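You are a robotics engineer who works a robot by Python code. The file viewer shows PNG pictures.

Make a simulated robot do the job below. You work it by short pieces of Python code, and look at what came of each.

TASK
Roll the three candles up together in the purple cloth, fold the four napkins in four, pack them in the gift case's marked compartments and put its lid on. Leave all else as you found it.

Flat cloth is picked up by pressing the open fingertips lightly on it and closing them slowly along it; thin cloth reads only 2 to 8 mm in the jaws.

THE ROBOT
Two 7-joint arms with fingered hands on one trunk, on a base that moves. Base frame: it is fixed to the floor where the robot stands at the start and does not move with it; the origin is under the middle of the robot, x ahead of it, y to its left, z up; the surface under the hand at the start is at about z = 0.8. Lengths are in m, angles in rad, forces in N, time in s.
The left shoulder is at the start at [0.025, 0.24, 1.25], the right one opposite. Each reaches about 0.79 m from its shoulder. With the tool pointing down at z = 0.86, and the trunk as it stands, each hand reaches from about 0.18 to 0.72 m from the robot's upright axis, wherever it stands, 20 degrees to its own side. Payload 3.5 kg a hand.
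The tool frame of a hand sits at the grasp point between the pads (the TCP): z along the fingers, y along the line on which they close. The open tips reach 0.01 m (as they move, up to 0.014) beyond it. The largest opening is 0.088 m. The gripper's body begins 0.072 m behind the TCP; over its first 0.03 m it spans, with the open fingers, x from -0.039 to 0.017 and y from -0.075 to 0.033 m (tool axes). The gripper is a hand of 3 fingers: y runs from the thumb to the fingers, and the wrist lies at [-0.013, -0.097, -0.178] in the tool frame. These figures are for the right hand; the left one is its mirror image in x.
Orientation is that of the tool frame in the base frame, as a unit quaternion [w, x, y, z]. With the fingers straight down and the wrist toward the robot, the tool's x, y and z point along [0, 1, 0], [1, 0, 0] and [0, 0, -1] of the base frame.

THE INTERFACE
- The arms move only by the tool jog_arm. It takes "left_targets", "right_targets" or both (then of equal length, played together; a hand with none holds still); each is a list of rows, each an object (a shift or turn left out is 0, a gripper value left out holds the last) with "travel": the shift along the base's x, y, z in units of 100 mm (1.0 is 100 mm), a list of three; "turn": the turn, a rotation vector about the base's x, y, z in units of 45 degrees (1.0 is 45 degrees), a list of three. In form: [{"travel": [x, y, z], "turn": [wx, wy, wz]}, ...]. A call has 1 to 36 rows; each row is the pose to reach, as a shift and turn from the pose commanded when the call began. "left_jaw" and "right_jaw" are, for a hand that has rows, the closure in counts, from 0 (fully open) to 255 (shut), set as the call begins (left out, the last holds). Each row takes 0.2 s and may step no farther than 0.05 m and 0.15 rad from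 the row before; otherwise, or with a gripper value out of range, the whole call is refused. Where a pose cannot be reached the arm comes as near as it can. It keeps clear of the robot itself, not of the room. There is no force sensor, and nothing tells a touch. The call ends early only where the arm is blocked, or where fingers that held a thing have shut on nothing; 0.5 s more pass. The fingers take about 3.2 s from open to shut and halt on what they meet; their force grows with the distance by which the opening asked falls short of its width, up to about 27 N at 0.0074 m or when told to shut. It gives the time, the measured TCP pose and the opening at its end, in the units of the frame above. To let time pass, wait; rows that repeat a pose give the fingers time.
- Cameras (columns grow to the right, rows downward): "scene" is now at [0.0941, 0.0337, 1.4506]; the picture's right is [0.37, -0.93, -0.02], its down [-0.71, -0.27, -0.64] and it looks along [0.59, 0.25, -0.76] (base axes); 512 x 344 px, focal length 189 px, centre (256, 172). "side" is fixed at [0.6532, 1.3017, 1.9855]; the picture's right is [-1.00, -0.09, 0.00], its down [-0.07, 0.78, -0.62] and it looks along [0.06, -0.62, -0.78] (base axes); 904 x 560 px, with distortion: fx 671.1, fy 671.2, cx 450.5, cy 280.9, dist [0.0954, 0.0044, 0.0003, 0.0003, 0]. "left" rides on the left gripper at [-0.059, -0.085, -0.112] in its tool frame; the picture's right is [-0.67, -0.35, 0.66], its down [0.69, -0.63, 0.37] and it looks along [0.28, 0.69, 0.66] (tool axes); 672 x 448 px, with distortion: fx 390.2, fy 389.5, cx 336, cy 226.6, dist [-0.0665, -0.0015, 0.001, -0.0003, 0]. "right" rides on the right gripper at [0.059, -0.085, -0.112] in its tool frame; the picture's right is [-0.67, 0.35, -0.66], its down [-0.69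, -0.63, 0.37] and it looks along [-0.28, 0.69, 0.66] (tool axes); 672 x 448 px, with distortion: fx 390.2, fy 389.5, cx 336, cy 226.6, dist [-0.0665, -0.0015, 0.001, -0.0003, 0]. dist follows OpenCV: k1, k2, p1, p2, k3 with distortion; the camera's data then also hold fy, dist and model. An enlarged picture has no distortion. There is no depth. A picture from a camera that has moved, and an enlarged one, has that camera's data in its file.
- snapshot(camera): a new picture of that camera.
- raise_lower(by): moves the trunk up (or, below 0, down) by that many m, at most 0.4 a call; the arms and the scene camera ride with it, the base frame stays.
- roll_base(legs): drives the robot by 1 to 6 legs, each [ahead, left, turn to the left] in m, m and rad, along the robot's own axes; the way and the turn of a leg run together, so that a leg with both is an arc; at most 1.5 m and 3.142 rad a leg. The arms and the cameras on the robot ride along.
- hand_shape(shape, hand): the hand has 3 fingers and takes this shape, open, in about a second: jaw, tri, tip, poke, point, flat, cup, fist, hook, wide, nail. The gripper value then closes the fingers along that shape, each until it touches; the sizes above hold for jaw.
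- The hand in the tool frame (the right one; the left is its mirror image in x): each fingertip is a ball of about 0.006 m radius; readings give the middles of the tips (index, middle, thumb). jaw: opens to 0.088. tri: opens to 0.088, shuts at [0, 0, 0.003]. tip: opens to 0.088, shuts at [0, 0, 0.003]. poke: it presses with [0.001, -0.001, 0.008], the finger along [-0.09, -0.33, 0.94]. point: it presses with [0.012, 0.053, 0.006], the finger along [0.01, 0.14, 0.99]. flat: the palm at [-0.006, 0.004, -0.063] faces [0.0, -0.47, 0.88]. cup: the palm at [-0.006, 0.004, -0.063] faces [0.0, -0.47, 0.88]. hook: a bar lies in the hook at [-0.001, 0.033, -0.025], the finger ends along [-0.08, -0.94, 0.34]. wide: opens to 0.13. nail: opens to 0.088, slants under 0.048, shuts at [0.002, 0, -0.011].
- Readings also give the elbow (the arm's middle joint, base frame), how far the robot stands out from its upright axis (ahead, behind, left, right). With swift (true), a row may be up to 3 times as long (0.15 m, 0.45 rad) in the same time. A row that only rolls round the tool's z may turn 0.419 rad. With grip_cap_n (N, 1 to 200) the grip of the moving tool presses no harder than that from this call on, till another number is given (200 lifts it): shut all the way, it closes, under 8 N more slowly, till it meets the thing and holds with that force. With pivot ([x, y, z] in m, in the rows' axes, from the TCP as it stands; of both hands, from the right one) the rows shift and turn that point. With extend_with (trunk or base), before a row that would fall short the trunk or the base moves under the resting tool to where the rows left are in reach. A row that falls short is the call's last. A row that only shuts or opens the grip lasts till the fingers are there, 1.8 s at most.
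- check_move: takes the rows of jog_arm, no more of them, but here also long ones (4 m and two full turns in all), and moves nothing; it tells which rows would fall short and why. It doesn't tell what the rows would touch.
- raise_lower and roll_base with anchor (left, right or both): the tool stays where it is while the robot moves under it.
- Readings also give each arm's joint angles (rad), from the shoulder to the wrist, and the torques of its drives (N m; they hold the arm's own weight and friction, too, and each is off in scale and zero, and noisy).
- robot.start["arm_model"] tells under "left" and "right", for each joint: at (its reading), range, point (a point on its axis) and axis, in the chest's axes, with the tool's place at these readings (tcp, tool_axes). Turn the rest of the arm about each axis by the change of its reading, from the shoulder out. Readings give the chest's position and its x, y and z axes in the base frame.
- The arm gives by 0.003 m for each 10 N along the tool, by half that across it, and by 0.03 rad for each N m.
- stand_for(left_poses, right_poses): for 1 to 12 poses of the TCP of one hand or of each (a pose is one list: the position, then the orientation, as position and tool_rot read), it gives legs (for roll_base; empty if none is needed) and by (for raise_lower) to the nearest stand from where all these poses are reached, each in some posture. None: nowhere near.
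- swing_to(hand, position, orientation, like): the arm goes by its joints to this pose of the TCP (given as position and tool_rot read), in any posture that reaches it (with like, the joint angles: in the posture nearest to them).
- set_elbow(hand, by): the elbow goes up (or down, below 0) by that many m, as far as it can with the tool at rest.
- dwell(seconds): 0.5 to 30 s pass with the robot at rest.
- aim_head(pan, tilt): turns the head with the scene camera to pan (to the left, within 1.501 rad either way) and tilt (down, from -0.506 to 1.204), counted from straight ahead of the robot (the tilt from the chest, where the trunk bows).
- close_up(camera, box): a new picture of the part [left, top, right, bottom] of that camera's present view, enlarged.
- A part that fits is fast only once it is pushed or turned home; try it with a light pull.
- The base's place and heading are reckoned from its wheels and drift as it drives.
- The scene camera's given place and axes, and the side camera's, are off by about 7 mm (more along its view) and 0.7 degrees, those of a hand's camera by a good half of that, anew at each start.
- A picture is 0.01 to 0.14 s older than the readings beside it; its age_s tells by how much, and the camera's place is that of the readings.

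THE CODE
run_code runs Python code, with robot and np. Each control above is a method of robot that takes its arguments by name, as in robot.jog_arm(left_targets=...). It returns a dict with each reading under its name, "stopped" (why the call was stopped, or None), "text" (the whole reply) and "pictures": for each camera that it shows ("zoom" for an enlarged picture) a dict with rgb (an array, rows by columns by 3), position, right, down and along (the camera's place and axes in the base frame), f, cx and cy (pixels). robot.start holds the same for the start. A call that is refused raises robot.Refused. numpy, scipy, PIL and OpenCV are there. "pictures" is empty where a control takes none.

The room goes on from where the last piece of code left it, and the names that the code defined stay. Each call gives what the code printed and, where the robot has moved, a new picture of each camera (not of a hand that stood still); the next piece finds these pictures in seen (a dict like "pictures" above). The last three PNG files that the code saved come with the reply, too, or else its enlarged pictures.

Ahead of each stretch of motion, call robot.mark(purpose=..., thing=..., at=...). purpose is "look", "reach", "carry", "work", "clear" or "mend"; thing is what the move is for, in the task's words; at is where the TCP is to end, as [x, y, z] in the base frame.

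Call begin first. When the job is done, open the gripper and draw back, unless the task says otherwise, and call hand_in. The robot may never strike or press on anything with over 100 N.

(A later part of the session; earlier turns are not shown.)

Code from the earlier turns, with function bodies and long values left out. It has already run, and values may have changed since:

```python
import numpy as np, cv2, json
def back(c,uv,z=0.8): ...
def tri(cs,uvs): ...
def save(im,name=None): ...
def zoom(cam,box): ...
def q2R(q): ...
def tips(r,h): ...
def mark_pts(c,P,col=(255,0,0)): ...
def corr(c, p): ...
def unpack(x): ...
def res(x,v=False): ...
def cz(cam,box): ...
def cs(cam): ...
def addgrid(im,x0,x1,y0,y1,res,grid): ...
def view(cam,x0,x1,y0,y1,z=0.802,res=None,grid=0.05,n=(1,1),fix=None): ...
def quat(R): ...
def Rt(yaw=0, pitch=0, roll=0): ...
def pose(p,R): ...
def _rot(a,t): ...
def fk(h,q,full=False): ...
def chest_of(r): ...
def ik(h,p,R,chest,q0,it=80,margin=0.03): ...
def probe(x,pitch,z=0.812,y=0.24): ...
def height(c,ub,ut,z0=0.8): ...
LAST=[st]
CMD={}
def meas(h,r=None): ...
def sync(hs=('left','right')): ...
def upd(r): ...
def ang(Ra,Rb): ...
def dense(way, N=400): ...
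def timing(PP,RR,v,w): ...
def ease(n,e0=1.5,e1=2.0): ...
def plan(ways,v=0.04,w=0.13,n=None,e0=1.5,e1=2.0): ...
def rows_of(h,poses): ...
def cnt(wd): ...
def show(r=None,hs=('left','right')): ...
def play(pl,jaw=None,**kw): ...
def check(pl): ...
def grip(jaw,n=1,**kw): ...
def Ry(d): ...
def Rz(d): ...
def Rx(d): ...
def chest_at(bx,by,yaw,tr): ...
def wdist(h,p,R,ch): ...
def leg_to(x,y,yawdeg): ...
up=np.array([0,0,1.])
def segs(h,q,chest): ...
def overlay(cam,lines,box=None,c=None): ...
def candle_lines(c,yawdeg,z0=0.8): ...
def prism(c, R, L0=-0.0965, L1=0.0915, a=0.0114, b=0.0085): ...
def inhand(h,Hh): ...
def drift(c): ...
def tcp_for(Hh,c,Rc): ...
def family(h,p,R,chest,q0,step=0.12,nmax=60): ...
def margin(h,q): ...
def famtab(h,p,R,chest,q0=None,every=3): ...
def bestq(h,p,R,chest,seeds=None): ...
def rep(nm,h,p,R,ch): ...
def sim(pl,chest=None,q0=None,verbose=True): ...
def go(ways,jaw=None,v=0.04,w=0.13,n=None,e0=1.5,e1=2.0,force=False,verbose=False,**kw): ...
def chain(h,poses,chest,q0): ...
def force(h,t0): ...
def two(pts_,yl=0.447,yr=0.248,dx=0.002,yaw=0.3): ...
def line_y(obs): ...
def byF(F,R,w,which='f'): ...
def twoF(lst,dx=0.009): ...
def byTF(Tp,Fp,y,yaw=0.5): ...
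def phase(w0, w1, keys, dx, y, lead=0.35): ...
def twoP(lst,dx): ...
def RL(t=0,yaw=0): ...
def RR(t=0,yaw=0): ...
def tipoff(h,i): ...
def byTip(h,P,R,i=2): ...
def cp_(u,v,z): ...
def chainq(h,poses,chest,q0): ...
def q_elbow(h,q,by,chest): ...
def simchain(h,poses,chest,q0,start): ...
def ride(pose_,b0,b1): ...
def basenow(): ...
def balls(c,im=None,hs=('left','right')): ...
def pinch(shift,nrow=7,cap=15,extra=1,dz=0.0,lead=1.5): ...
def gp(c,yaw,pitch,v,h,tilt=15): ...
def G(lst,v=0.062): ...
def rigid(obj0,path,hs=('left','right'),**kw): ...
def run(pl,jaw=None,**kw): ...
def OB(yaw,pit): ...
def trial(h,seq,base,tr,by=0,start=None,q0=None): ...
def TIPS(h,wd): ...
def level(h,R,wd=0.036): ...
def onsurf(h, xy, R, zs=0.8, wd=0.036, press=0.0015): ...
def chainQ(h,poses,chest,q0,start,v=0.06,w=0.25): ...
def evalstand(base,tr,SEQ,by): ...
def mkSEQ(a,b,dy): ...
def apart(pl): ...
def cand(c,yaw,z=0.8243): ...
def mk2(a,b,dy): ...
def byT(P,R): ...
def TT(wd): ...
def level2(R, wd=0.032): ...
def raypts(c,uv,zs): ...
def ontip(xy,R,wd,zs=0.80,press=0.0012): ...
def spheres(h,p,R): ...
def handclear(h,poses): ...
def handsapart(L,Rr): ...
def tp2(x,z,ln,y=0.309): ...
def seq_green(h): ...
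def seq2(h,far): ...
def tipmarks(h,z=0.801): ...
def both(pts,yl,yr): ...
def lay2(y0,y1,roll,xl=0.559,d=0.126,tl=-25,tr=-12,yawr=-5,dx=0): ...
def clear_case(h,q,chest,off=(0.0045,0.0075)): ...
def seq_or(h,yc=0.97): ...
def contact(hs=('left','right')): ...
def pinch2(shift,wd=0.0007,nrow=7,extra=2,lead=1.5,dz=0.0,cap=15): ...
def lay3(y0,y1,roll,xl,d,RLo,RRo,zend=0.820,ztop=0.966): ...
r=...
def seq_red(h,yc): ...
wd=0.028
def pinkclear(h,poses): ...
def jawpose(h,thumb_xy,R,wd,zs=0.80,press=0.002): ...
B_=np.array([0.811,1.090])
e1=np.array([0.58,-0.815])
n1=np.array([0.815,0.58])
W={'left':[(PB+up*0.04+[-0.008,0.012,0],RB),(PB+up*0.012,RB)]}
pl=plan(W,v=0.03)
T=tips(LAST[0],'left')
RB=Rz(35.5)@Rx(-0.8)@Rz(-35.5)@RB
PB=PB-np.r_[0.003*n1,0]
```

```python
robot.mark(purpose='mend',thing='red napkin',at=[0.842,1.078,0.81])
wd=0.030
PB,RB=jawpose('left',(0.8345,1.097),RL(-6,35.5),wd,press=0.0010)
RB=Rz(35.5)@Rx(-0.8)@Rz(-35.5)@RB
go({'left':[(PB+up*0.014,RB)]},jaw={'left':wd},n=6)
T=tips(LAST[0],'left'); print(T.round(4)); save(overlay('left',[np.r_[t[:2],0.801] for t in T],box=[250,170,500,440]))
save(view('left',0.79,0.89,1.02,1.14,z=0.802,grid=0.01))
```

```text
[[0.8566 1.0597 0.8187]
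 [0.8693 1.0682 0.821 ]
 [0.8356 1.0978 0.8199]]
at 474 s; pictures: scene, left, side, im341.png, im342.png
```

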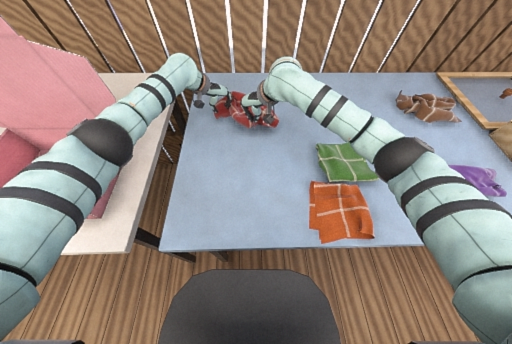

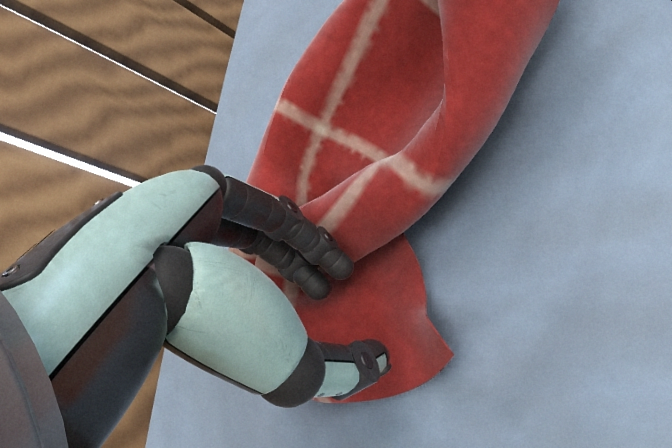

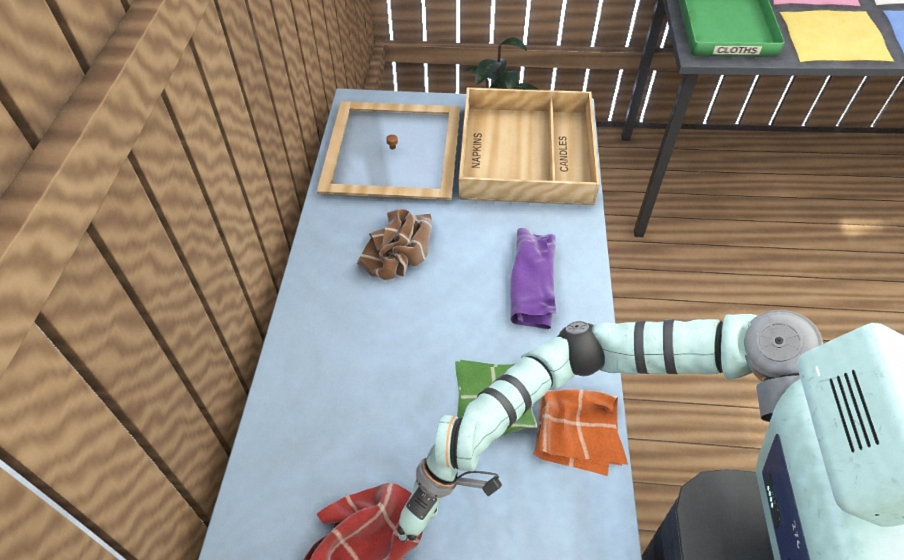

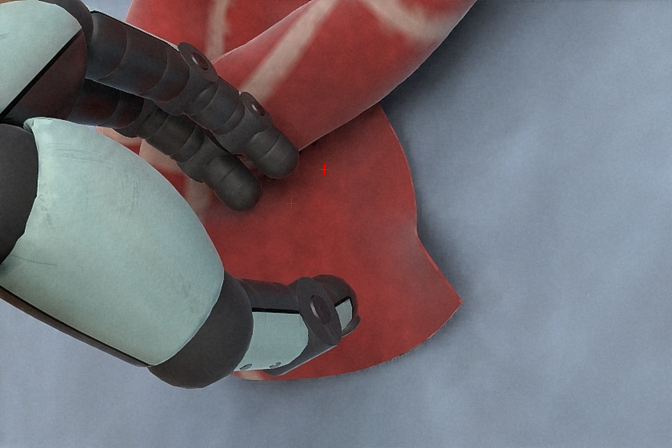

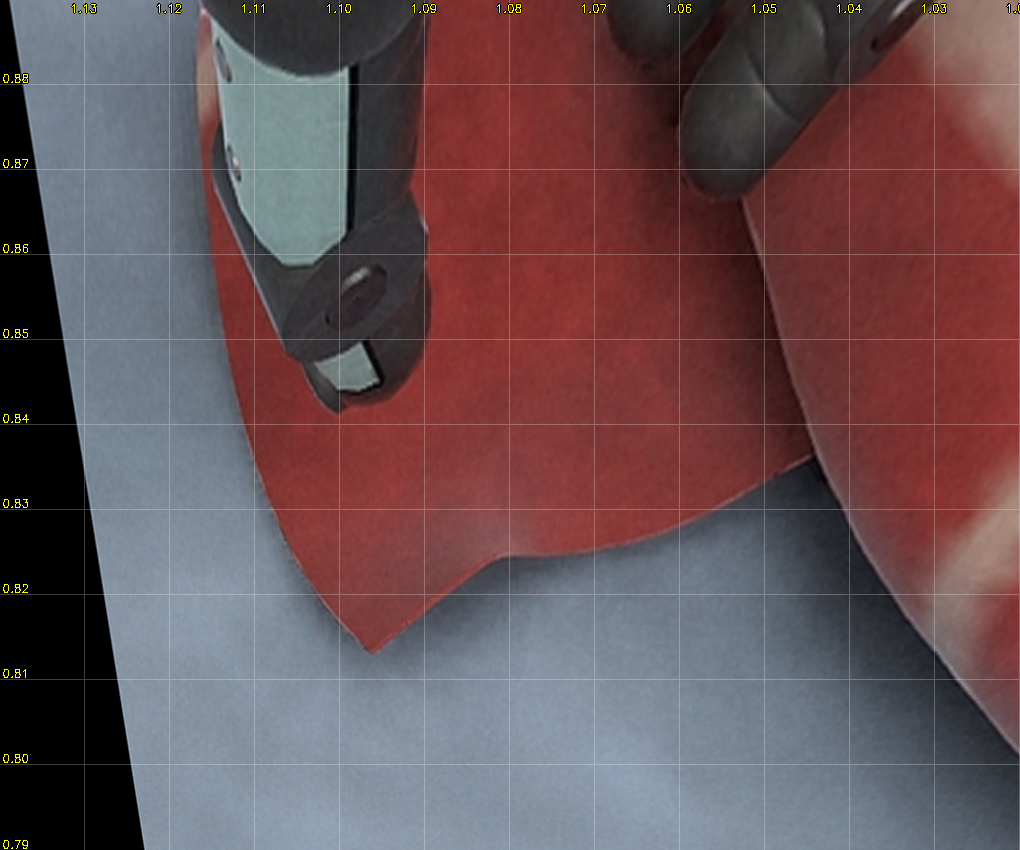

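```python
PB,RB=jawpose('left',(0.8325,1.097),RL(-6,25),wd,press=0.0010)
RB=Rz(25)@Rx(-1.2)@Rz(-25)@RB
t0={h:np.array(LAST[0][h+'_joint torques']) for h in ('left','right')}
go({'left':[(PB+up*0.007,RB),(PB,RB)]},v=0.01)
contact(['left']); print(tips(LAST[0],'left').round(4))
r=pinch2({'left':np.zeros(3)},wd=0.0,nrow=6,extra=0,cap=6)
print(r['clock'])
save(cz('left',[250,170,500,440])['rgb'])
```

```text
left BAD rows 4 worst 0.0011 q [ 1.46  0.3  -0.65  0.19  1.85 -1.17 -0.94] elbow [0.512 1.184 1.052] arm to case/table [0.141 0.185] limit 4 0.16 step 0.23
NOT MOVED: left hand would fall short: row 4 (row 4: the arm is stretched; short by 0.003 m and 0.0 rad; the last pose is in reach with the trunk moved by -0.1 m; with extend_with the robot looks for a place from which the rows are in reach)
left fingertips at the last pose, as now bent (base frame): [[0.847, 1.057, 0.805], [0.861, 1.062, 0.807], [0.833, 1.098, 0.806]]
Traceback (most recent call last):
  File "code244", line 4, in <module>
    go({'left':[(PB+up*0.007,RB),(PB,RB)]},v=0.01)
    ~~^^^^^^^^^^^^^^^^^^^^^^^^^^^^^^^^^^^^^^^^^^^^
  File "code33", line 25, in go
    if ('short' in t or not sim.ok) and not force: print('NOT MOVED:',t); raise RuntimeError('unreachable')
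                                                                          ^^^^^^^^^^^^^^^^^^^^^^^^^^^^^^^^^
RuntimeError: unreachable
at 474 s; pictures: scene, side
```

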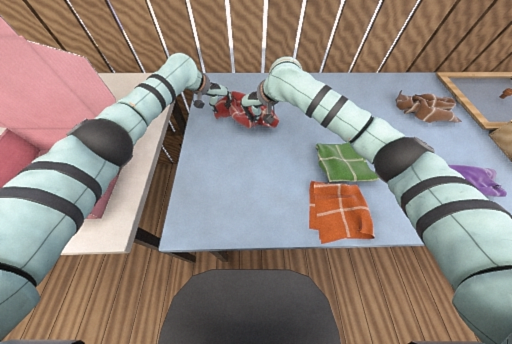

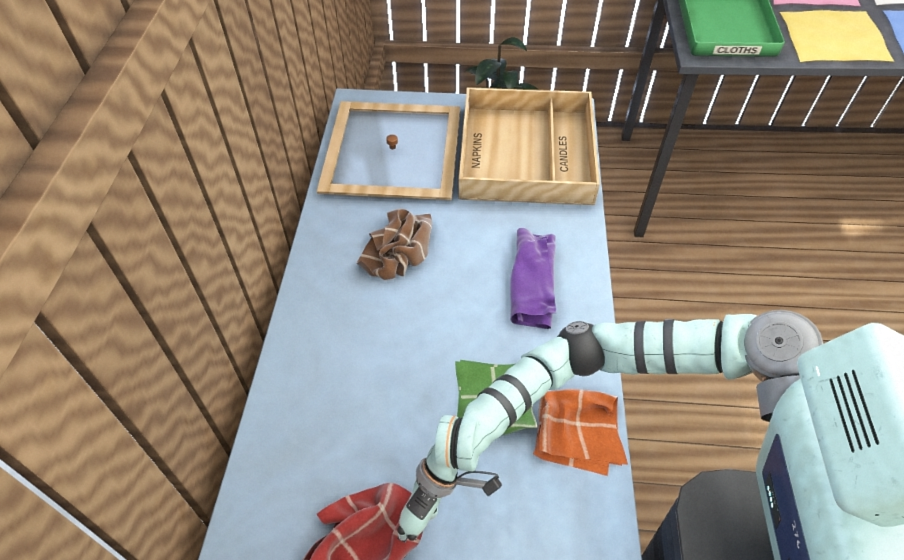

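```python
PB,RB=jawpose('left',(0.8315,1.0965),RL(-10,30),wd,press=0.0010)
RB=Rz(30)@Rx(-1.2)@Rz(-30)@RB
t0={h:np.array(LAST[0][h+'_joint torques']) for h in ('left','right')}
go({'left':[(PB+up*0.007,RB),(PB,RB)]},v=0.01,verbose=True)
contact(['left']); print(tips(LAST[0],'left').round(4))
r=pinch2({'left':np.zeros(3)},wd=0.0,nrow=6,extra=0,cap=6)
print(r['clock'])
save(cz('left',[250,170,500,440])['rgb'])
```

```text
left OK rows 4 worst 0.0001 q [ 1.31  0.44 -0.75  0.65  1.67 -1.05 -0.61] elbow [0.5   1.238 1.017] arm to case/table [0.135 0.183] limit 4 0.59 step 0.07
left [-4.2  2.   6.9] [[0.8485, 1.0576, 0.8068], [0.8314, 1.0974, 0.808]] [0.0002 0.0002 0.001 ] 0.0306
[[0.8485 1.0576 0.8068]
 [0.8618 1.0647 0.8101]
 [0.8314 1.0974 0.808 ]]
left 0.0 [[-0.007, 0.0013, 0.0034], [0.0094, 0.0019, 0.0036], [0.0, -0.0084, 0.0029]]
477.7
at 478 s; pictures: scene, left, side, im343.png
```

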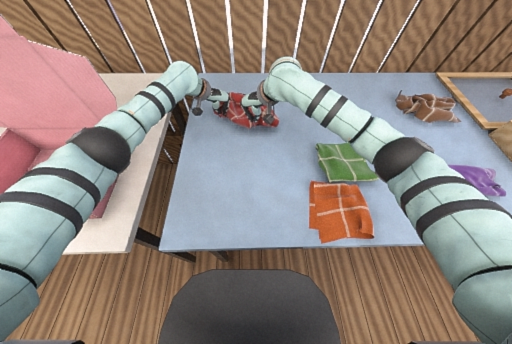

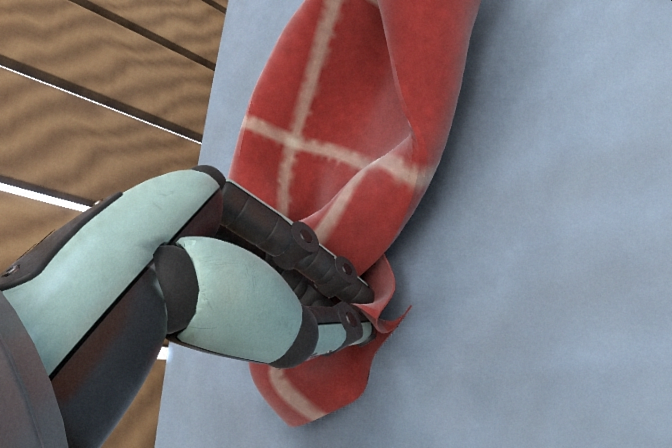

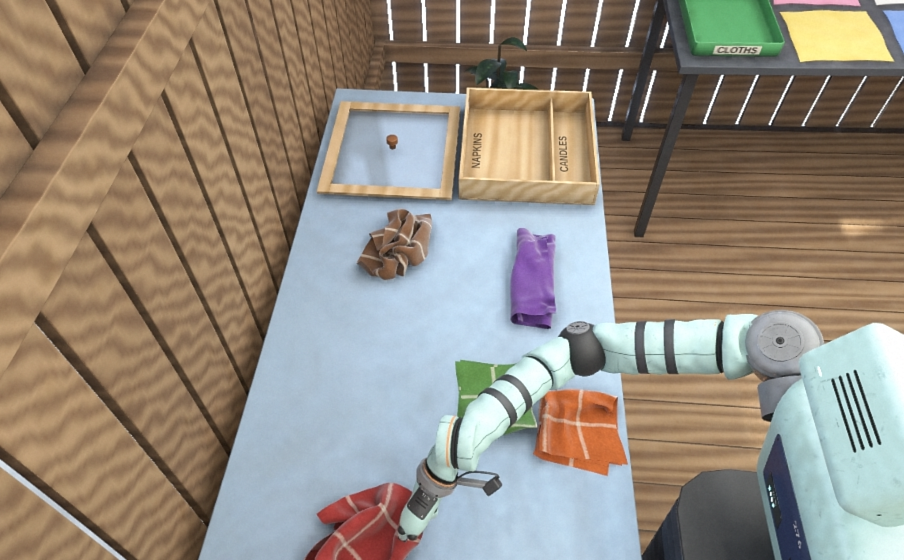

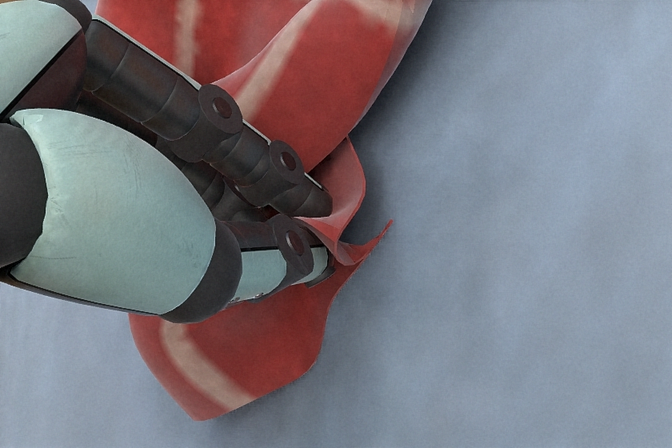

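```python
robot.mark(purpose='work',thing='red napkin',at=[0.72,1.098,1.0])
W={'left':[((0.835,1.082,0.84),RL(-12,28)),((0.785,1.095,0.92),RL(-22,20)),((0.73,1.098,1.0),RL(-32,12))],
   'right':[((0.752,0.945,0.885),RR(-13,-28)),((0.745,0.905,0.94),RR(-22,-20)),((0.73,0.884,1.0),RR(-32,-12))]}
pl=plan(W,v=0.03); print(handsapart(pl['left'],pl['right']).min(),pinkclear('left',pl['left'])); run(pl)
for h in t0: print(LAST[0][h+'_fingertips'])
save(cz('scene',[170,40,330,170])['rgb'])
```

```text
0.069 0.125
left OK rows 10 worst 0.0002 q [ 1.25  0.99 -0.72  1.78  1.61 -1.27 -0.21] elbow [0.452 1.385 1.072] arm to case/table [0.101 0.193] limit 4 0.65 step 0.19
right OK rows 10 worst 0.0001 q [ 1.29  0.81 -0.71  1.73  1.51 -1.38 -0.1 ] elbow [0.472 0.588 1.056] arm to case/table [0.452 0.209] limit 4 0.78 step 0.06
arms apart 0.146
[[-0.0044, 0.0031, 0.0041], [0.0094, 0.0019, 0.0036], [0.0013, -0.0069, 0.0028]]
[[0.0068, 0.001, 0.0029], [-0.008, 0.0007, 0.004], [-0.0005, -0.007, 0.0032]]
at 480 s; pictures: scene, right, left, side, im344.png
```

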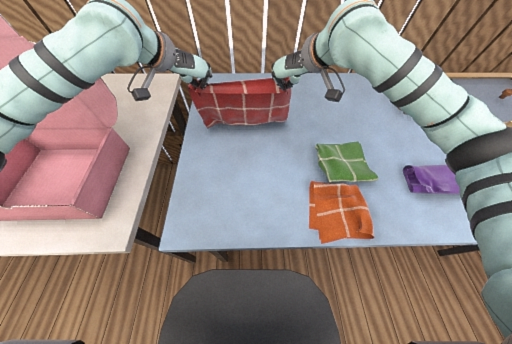

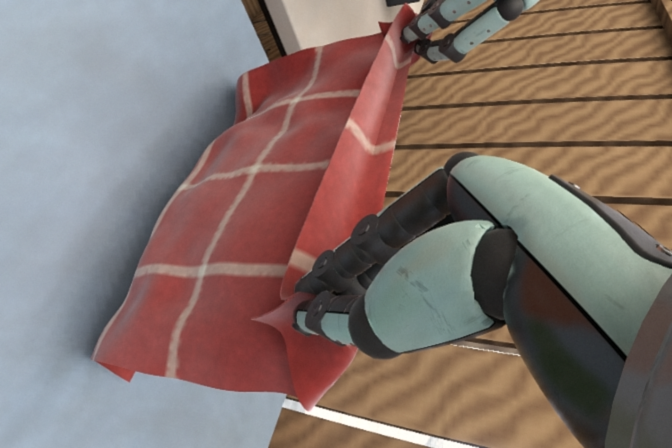

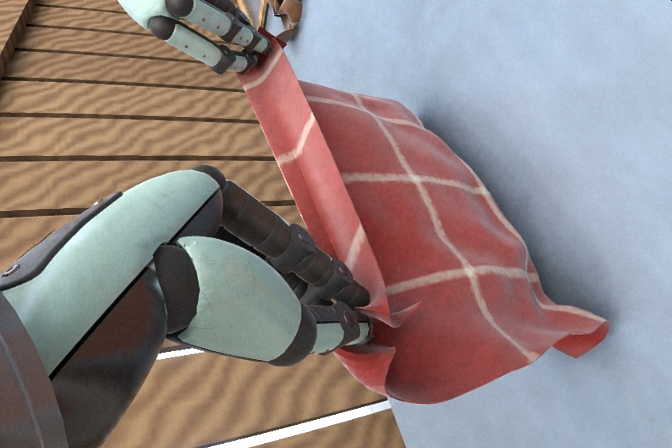

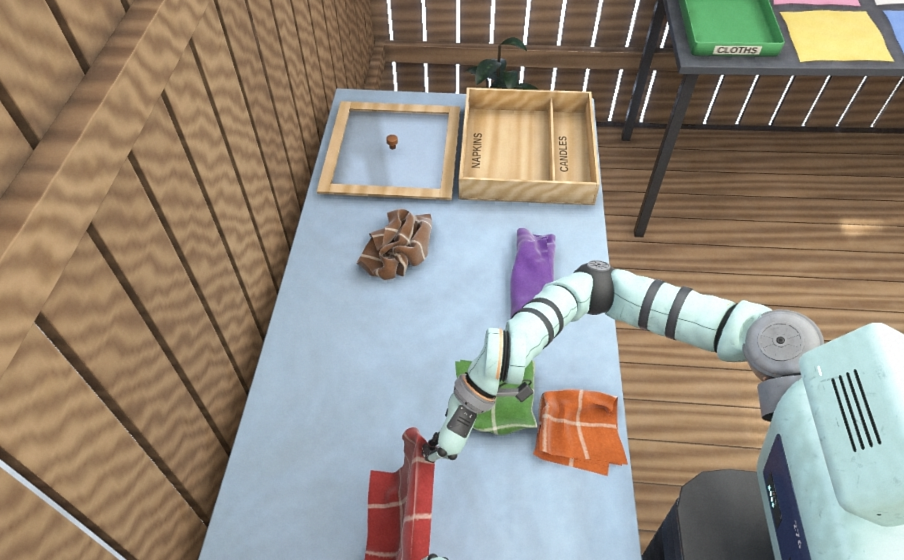

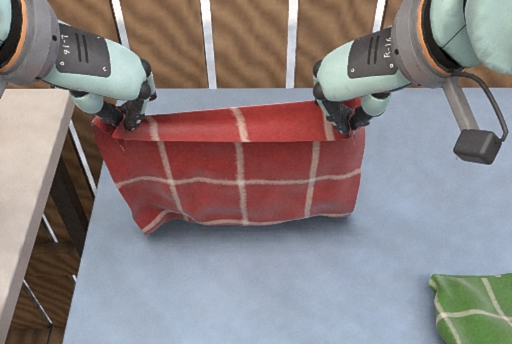

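```python
def seq_Y(h,yc,t,x0=0.52):
    s=1 if h=='left' else -1; Rf=RL if h=='left' else RR; y=yc+s*0.108
    P=lambda x,z,tt,yw=10:(np.array([x,y,z]),Rf(tt,s*yw))
    return [[P(x0+0.08,1.10,t),P(x0,1.10,t)],[P(x0+0.03,1.07,t),P(x0+0.10,1.045,t),P(x0+0.16,0.99,t),P(x0+0.21,0.94,t-5)],[P(x0+0.14,0.895,-12),P(x0+0.07,0.815,-10,4)]]
b0=basenow()
for bx in (0.123,0.07):
  for tr in (-0.135,-0.09,-0.05):
    for t in (-20,-8):
        ch=chest_at(bx,0.965,0,tr); o={}
        for h in ('left','right'):
            st=ride(CMD[h],b0,(bx,0.965,0)); st=(st[0]+up*(tr+0.135),st[1]); q,e=ik(h,*st,ch,LAST[0][h+'_joint angles']); o[h]=[]
            for sq in seq_Y(h,0.99,t):
                r=chainQ(h,sq,ch,q,st); q=r['q']; st=r['end']; o[h].append('%.3f %.2f q%d c%.2f'%(r['worst'],r['mg'],r['j'],r['cl']))
        print(bx,tr,t,o)
```

```text
0.123 -0.135 -20 {'left': ['0.000 0.19 q4 c0.12', '0.000 0.20 q4 c0.11', '0.000 0.57 q4 c0.09'], 'right': ['0.000 0.21 q4 c0.27', '0.000 0.22 q4 c0.22', '0.000 0.59 q4 c0.15']}
0.123 -0.135 -8 {'left': ['0.000 0.32 q4 c0.12', '0.000 0.34 q4 c0.09', '0.000 0.57 q4 c0.09'], 'right': ['0.000 0.34 q4 c0.27', '0.000 0.36 q4 c0.24', '0.000 0.59 q4 c0.15']}
0.123 -0.09 -20 {'left': ['0.000 0.17 q4 c0.12', '0.000 0.20 q4 c0.12', '0.000 0.73 q4 c0.10'], 'right': ['0.000 0.20 q4 c0.31', '0.000 0.22 q4 c0.25', '0.000 0.75 q4 c0.18']}
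0.123 -0.09 -8 {'left': ['0.000 0.31 q4 c0.12', '0.000 0.34 q4 c0.10', '0.000 0.73 q4 c0.10'], 'right': ['0.000 0.33 q4 c0.32', '0.000 0.36 q4 c0.27', '0.000 0.75 q4 c0.18']}
0.123 -0.05 -20 {'left': ['0.000 0.18 q4 c0.13', '0.000 0.21 q4 c0.12', '0.000 0.87 q4 c0.12'], 'right': ['0.000 0.20 q4 c0.35', '0.000 0.23 q4 c0.28', '0.000 0.89 q4 c0.19']}
0.123 -0.05 -8 {'left': ['0.000 0.32 q4 c0.13', '0.000 0.35 q4 c0.11', '0.000 0.87 q4 c0.11'], 'right': ['0.000 0.34 q4 c0.35', '0.000 0.37 q4 c0.29', '0.000 0.89 q4 c0.19']}
0.07 -0.135 -20 {'left': ['0.000 0.37 q4 c0.16', '0.000 0.39 q4 c0.12', '0.000 0.80 q4 c0.08'], 'right': ['0.000 0.40 q4 c0.27', '0.000 0.41 q4 c0.23', '0.000 0.82 q4 c0.16']}
0.07 -0.135 -8 {'left': ['0.000 0.50 q5 c0.15', '0.000 0.54 q4 c0.11', '0.000 0.80 q4 c0.09'], 'right': ['0.000 0.54 q4 c0.27', '0.000 0.56 q4 c0.25', '0.000 0.82 q4 c0.16']}
0.07 -0.09 -20 {'left': ['0.000 0.37 q4 c0.16', '0.000 0.40 q4 c0.13', '0.000 0.98 q4 c0.11'], 'right': ['0.000 0.39 q4 c0.32', '0.000 0.42 q4 c0.26', '0.000 0.98 q2 c0.19']}
0.07 -0.09 -8 {'left': ['0.000 0.52 q4 c0.16', '0.000 0.55 q4 c0.12', '0.000 0.94 q5 c0.11'], 'right': ['0.000 0.54 q4 c0.32', '0.000 0.57 q4 c0.29', '0.000 0.94 q2 c0.19']}
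0.07 -0.05 -20 {'left': ['0.000 0.38 q4 c0.17', '0.000 0.42 q4 c0.14', '0.000 1.04 q2 c0.13'], 'right': ['0.000 0.41 q4 c0.35', '0.000 0.44 q4 c0.29', '0.000 0.91 q2 c0.19']}
0.07 -0.05 -8 {'left': ['0.000 0.53 q4 c0.16', '0.000 0.57 q4 c0.13', '0.000 0.88 q4 c0.13'], 'right': ['0.000 0.55 q4 c0.36', '0.000 0.59 q4 c0.32', '0.000 0.85 q4 c0.19']}
at 480 s; pictures: none, as the robot has not moved
```

```python
robot.mark(purpose='work',thing='red napkin',at=[0.52,1.098,1.105])
upd(robot.raise_lower(by=0.055)); sync()
yc=0.985
def YY(pts,half=0.108,yc_=None):
    y=yc if yc_ is None else yc_
    return {h:[(np.array([x,y+s*half,z]),Rf(t,s*yw)) for x,z,t,yw in pts] for h,s,Rf in (('left',1,RL),('right',-1,RR))}
go(YY([(0.64,1.105,-18,10),(0.52,1.108,-8,10)]),v=0.035,verbose=True)
show()
for h in t0: print(LAST[0][h+'_fingertips'])
```

```text
left OK rows 9 worst 0.0001 q [ 1.34  1.32 -0.78  2.22  2.2  -1.34  0.19] elbow [0.378 1.441 1.216] arm to case/table [0.122 0.35 ] limit 4 0.29 step 0.12
right OK rows 9 worst 0.0002 q [ 1.4   1.15 -0.81  2.19  2.11 -1.4   0.34] elbow [0.41  0.52  1.205] arm to case/table [0.52  0.344] limit 4 0.32 step 0.12
arms apart 0.198
left p [0.5196 1.0927 1.1089] err mm [-0.4 -0.3  0.9] ang 0.3 w 0.0 elb [0.377, 1.441, 1.219] q [1.363, 1.318, -0.789, 2.224, 2.197, -1.342, 0.206]
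right p [0.5201 0.8765 1.1085] err mm [ 0.1 -0.5  0.5] ang 0.3 w 0.0 elb [0.405, 0.52, 1.21] q [1.415, 1.169, -0.815, 2.199, 2.115, -1.386, 0.326]
t 483.7 base [0.1232, 0.9649, -0.006] chest [0.1347, 0.9678, 1.1724] [0.9932, -0.007, -0.116] trunk [-0.249, 0.206]
[[-0.0044, 0.0031, 0.0041], [0.0094, 0.0019, 0.0036], [0.0013, -0.0069, 0.0028]]
[[0.0068, 0.001, 0.0029], [-0.0093, 0.0011, 0.0039], [-0.0005, -0.007, 0.0032]]
at 484 s; pictures: scene, right, left, side
```

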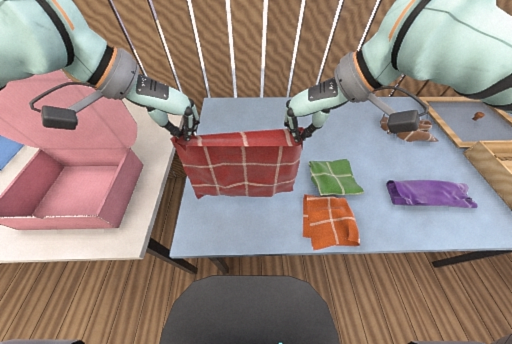

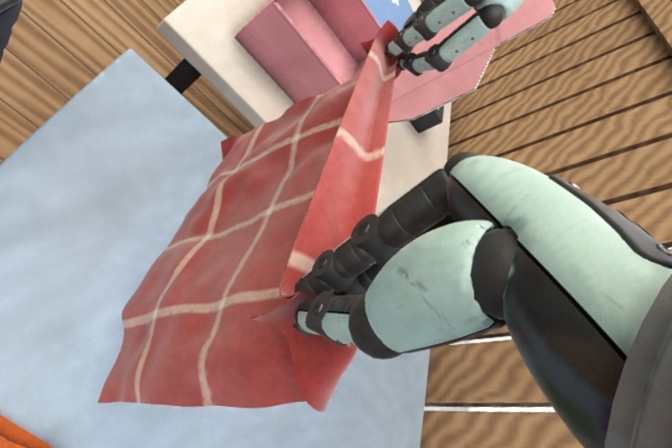

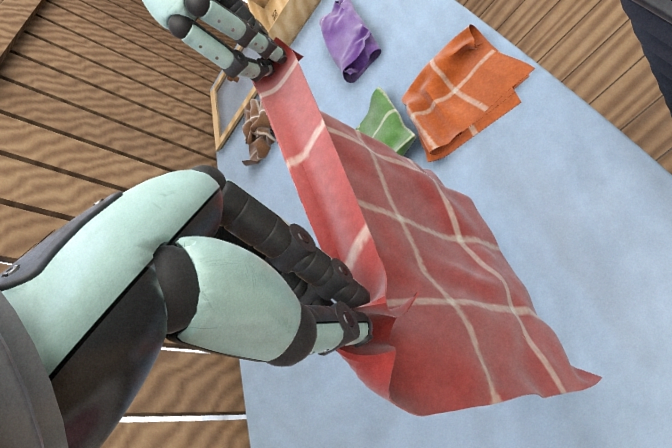

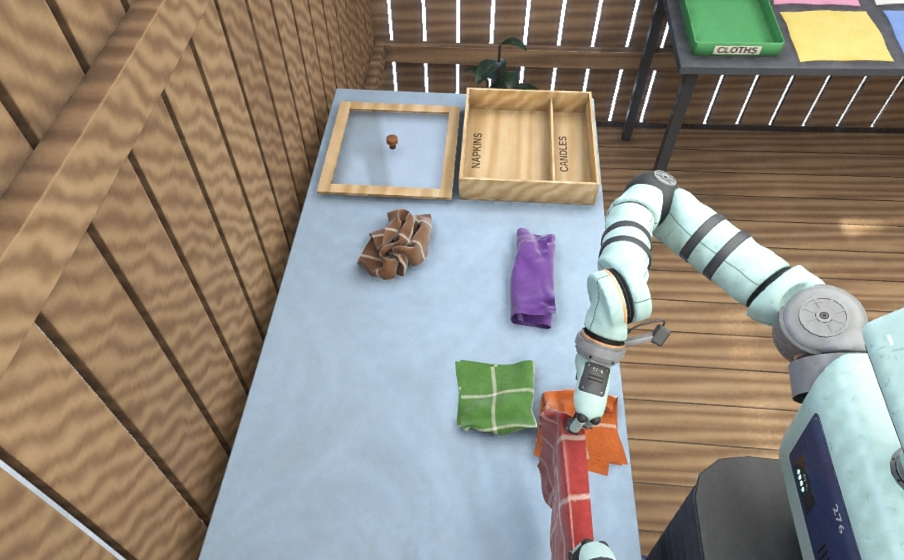

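```python
cS=cs('scene'); cR=cs('right'); cL=cs('left')
print('right corner',tri([cS,cR],[(293,190),(99,403)]))
print('left corner',tri([cS,cL],[(197,198),(602,377)]))
print('right shoulder of band',tri([cS,cR],[(303,143),(320,410)]))
save(cz('scene',[160,110,320,215])['rgb'])
```

```text
right corner (array([0.5478, 0.8381, 0.853 ]), [0.0021145883872828353, 0.0021145883872829784])
left corner (array([0.5068, 1.1233, 0.8769]), [0.0019260125159776273, 0.0019260125159777921])
right shoulder of band (array([0.5627, 0.8513, 1.0635]), [0.011027474773173777, 0.011027474773173854])
at 486 s; pictures: im345.png
```

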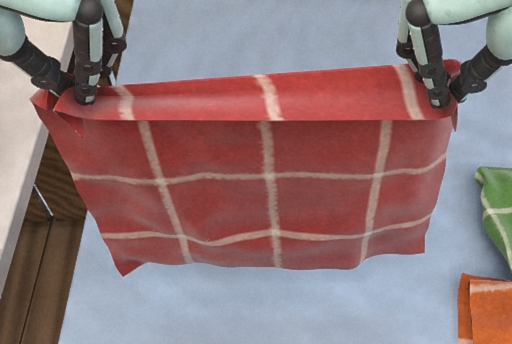

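```python
robot.mark(purpose='work',thing='red napkin',at=[0.70,1.098,0.915])
yc=0.992
go(YY([(0.512,1.075,-8,10),(0.535,1.048,-8,10),(0.595,1.018,-8,10),(0.65,0.968,-8,10),(0.70,0.915,-10,10)]),v=0.028,verbose=True)
save(view('scene',0.50,0.78,0.79,1.19,z=0.802,grid=0.02))
```

```text
left OK rows 12 worst 0.0 q [ 1.1   0.84 -0.89  1.44  1.89 -1.2  -0.48] elbow [0.434 1.363 1.089] arm to case/table [0.104 0.289] limit 4 0.23 step 0.1
right OK rows 12 worst 0.0 q [ 1.15  0.71 -0.91  1.4   1.8  -1.21 -0.38] elbow [0.448 0.604 1.08 ] arm to case/table [0.499 0.28 ] limit 4 0.26 step 0.1
arms apart 0.211
at 489 s; pictures: scene, right, left, side, im346.png
```

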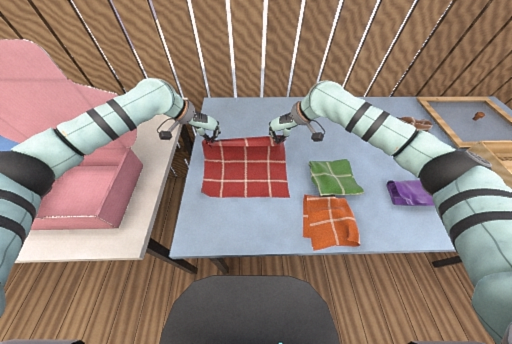

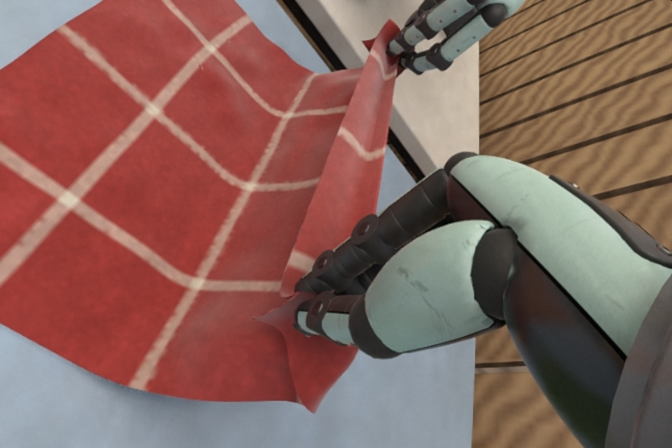

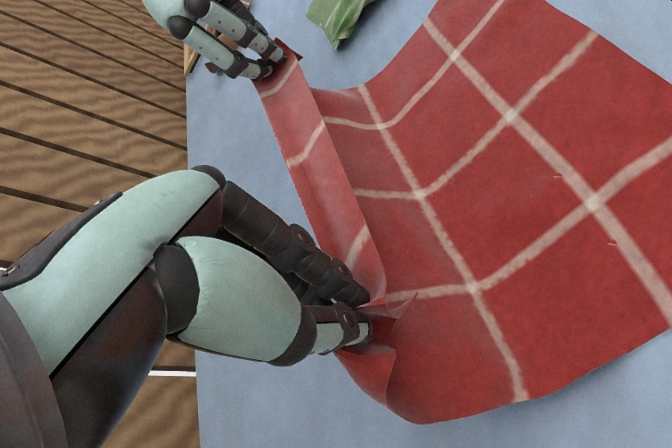

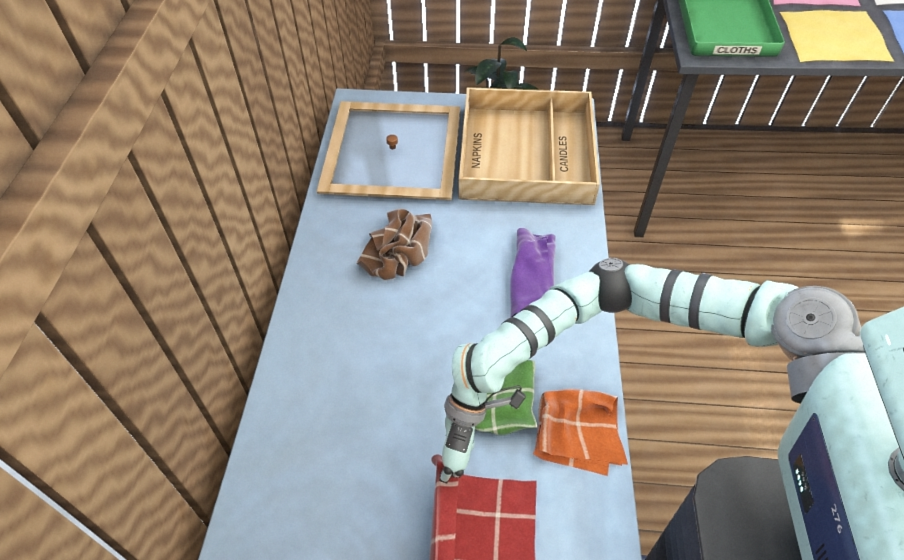

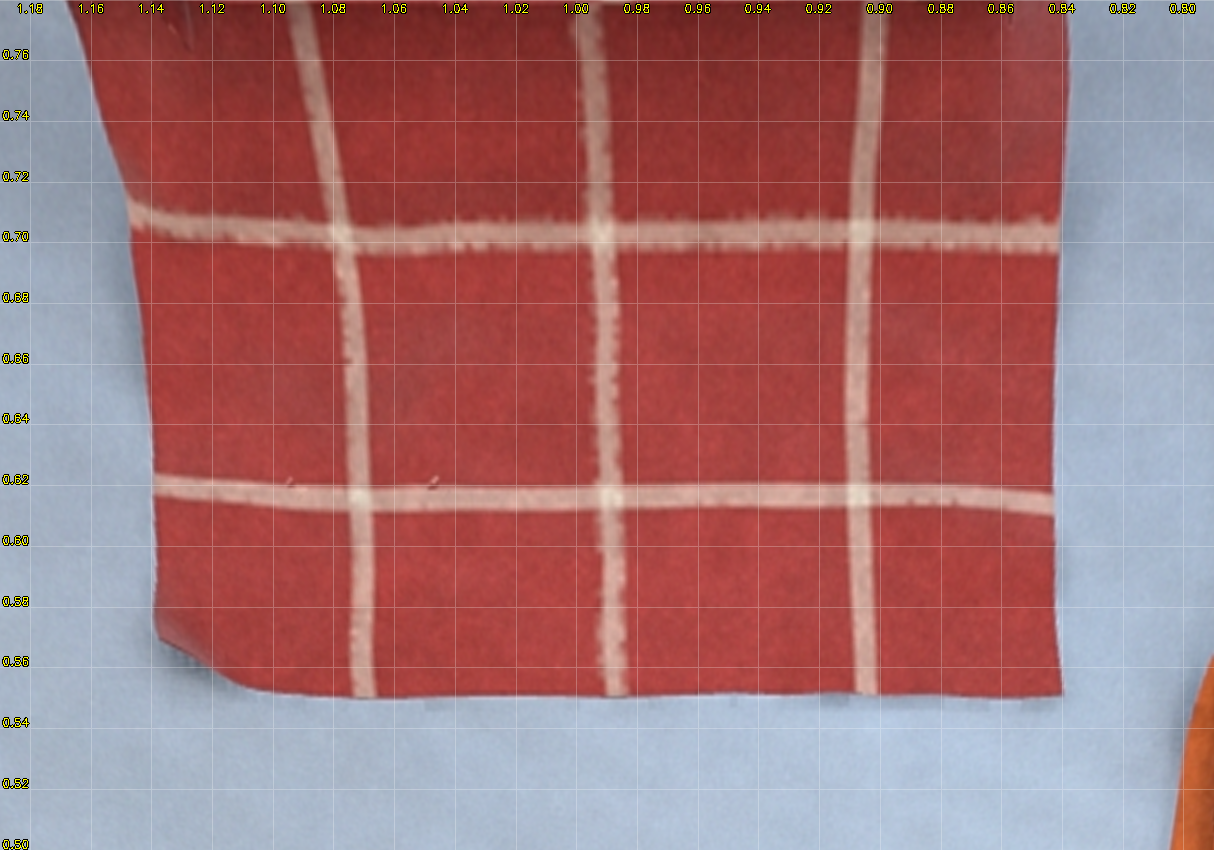

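```python
yc=0.990
W=YY([(0.668,0.897,-10,8),(0.625,0.858,-10,5),(0.592,0.822,-8,2)])
for h,dx in (('left',0.002),('right',-0.002)): W[h]=[(p+[dx,0,0],R) for p,R in W[h]]
robot.mark(purpose='work',thing='red napkin',at=list(map(float,W['left'][-1][0])))
go(W,v=0.022)
save(view('scene',0.50,0.78,0.79,1.19,z=0.802,grid=0.02))
```

```text
at 491 s; pictures: scene, right, left, side, im347.png
```

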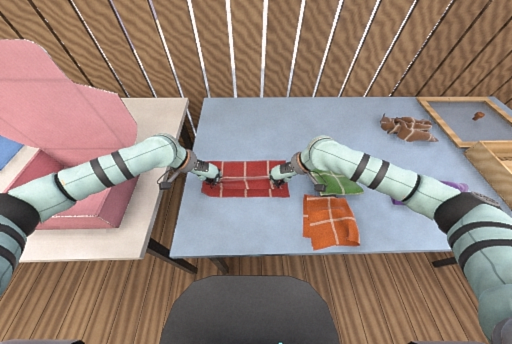

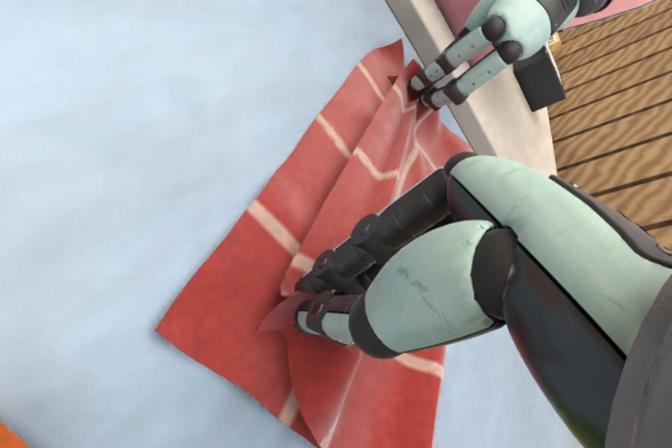

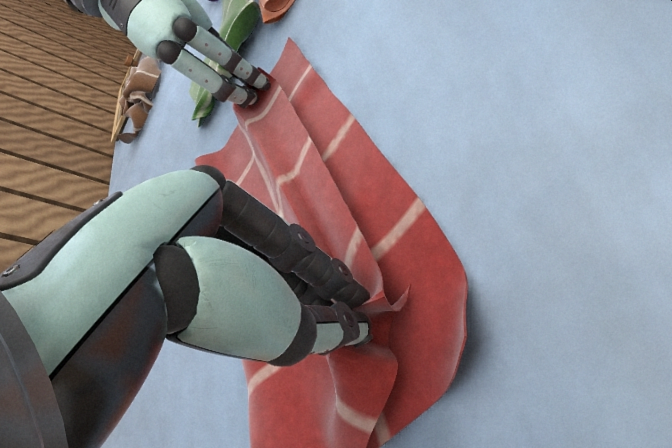

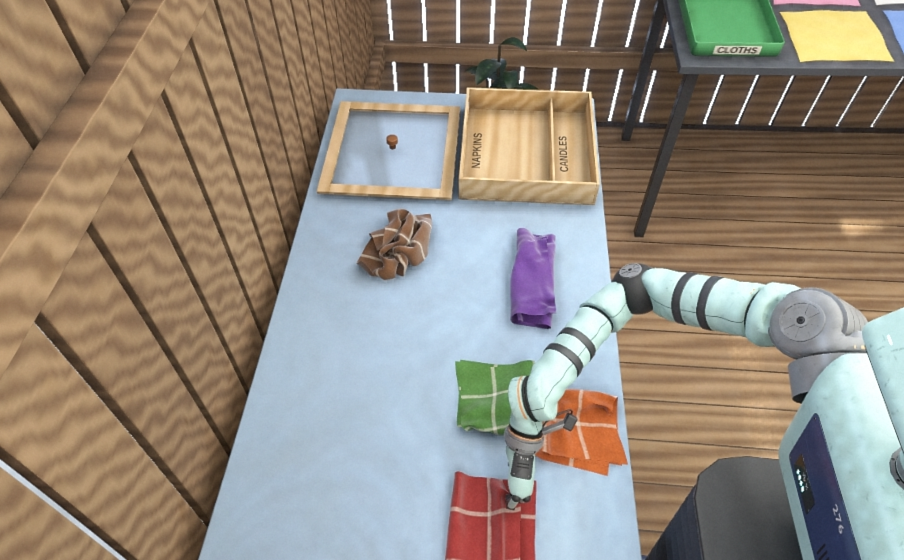

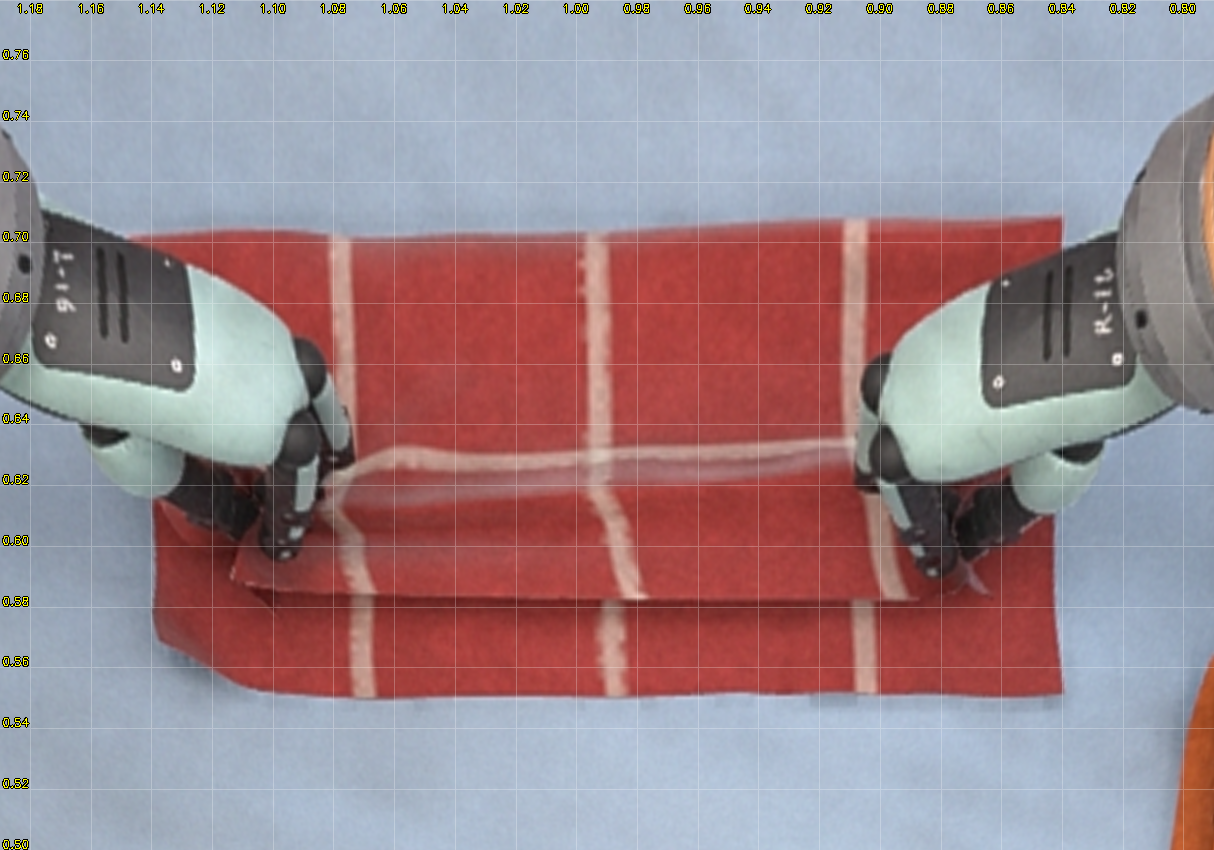

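```python
RLs=level('left',RL(-5,2),0.015); RRs=level('right',RR(-5,-2),0.015)
pL=np.array([0.586,1.102,0.8105]); pR=np.array([0.582,0.886,0.8108])
t0={h:np.array(LAST[0][h+'_joint torques']) for h in ('left','right')}
go({'left':[(pL+[0,0,0.005],RLs),(pL,RLs)],'right':[(pR+[0,0,0.005],RRs),(pR,RRs)]},v=0.01)
contact()
```

```text
left [-1.6  1.9  4.3] [[0.581, 1.0986, 0.8081], [0.5862, 1.1088, 0.8097]] [-0.0011 -0.0001  0.002 ] 0.0
right [0.6 0.5 2.3] [[0.5744, 0.8871, 0.8092], [0.5814, 0.8788, 0.8095]] [-0.0011 -0.0002  0.0019] 0.0
at 492 s; pictures: scene, right, left, side
```

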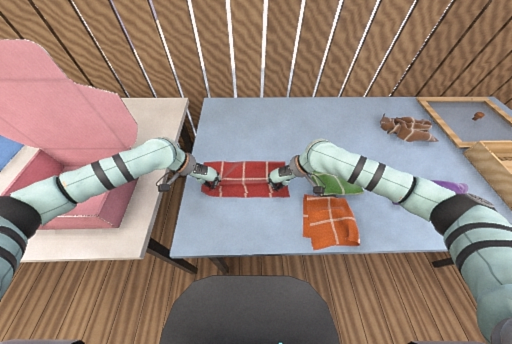

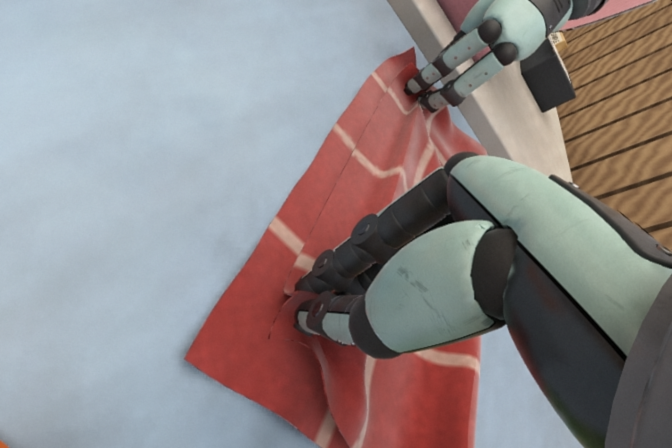

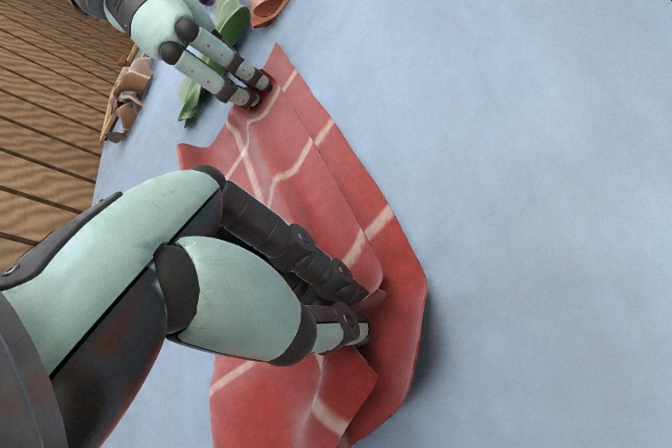

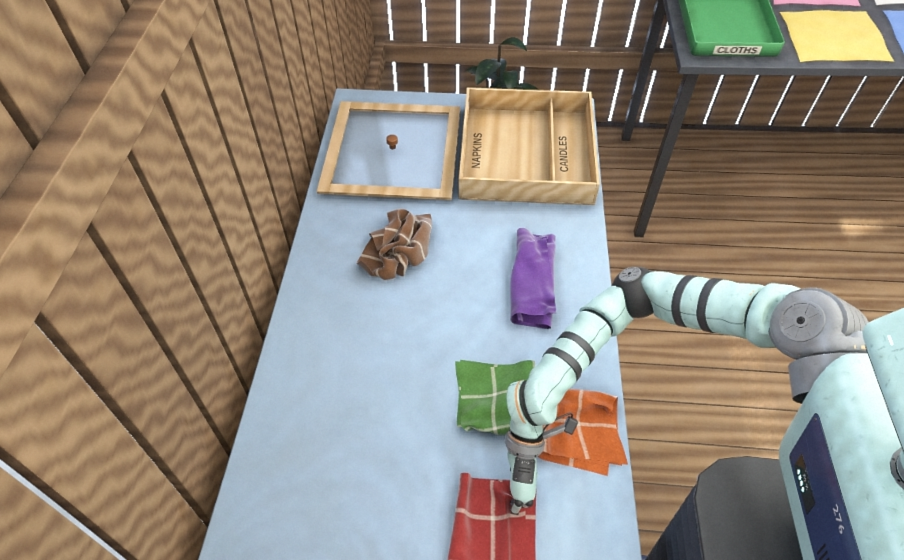

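```python
robot.mark(purpose='clear',thing='red napkin',at=[0.586,1.11,0.85])
pl={h:[(CMD[h][0]+np.array([0,s*0.012*min(1,(i+1.5)/5),0]),CMD[h][1]) for i in range(5)] for h,s in (('left',1),('right',-1))}
play(pl,{'left':0.027,'right':0.027})
go({h:[(CMD[h][0]+up*0.045,CMD[h][1])] for h in ('left','right')},v=0.03)
save(view('scene',0.50,0.78,0.79,1.19,z=0.802,grid=0.02))
```

```text
at 495 s; pictures: scene, right, left, side, im348.png
```

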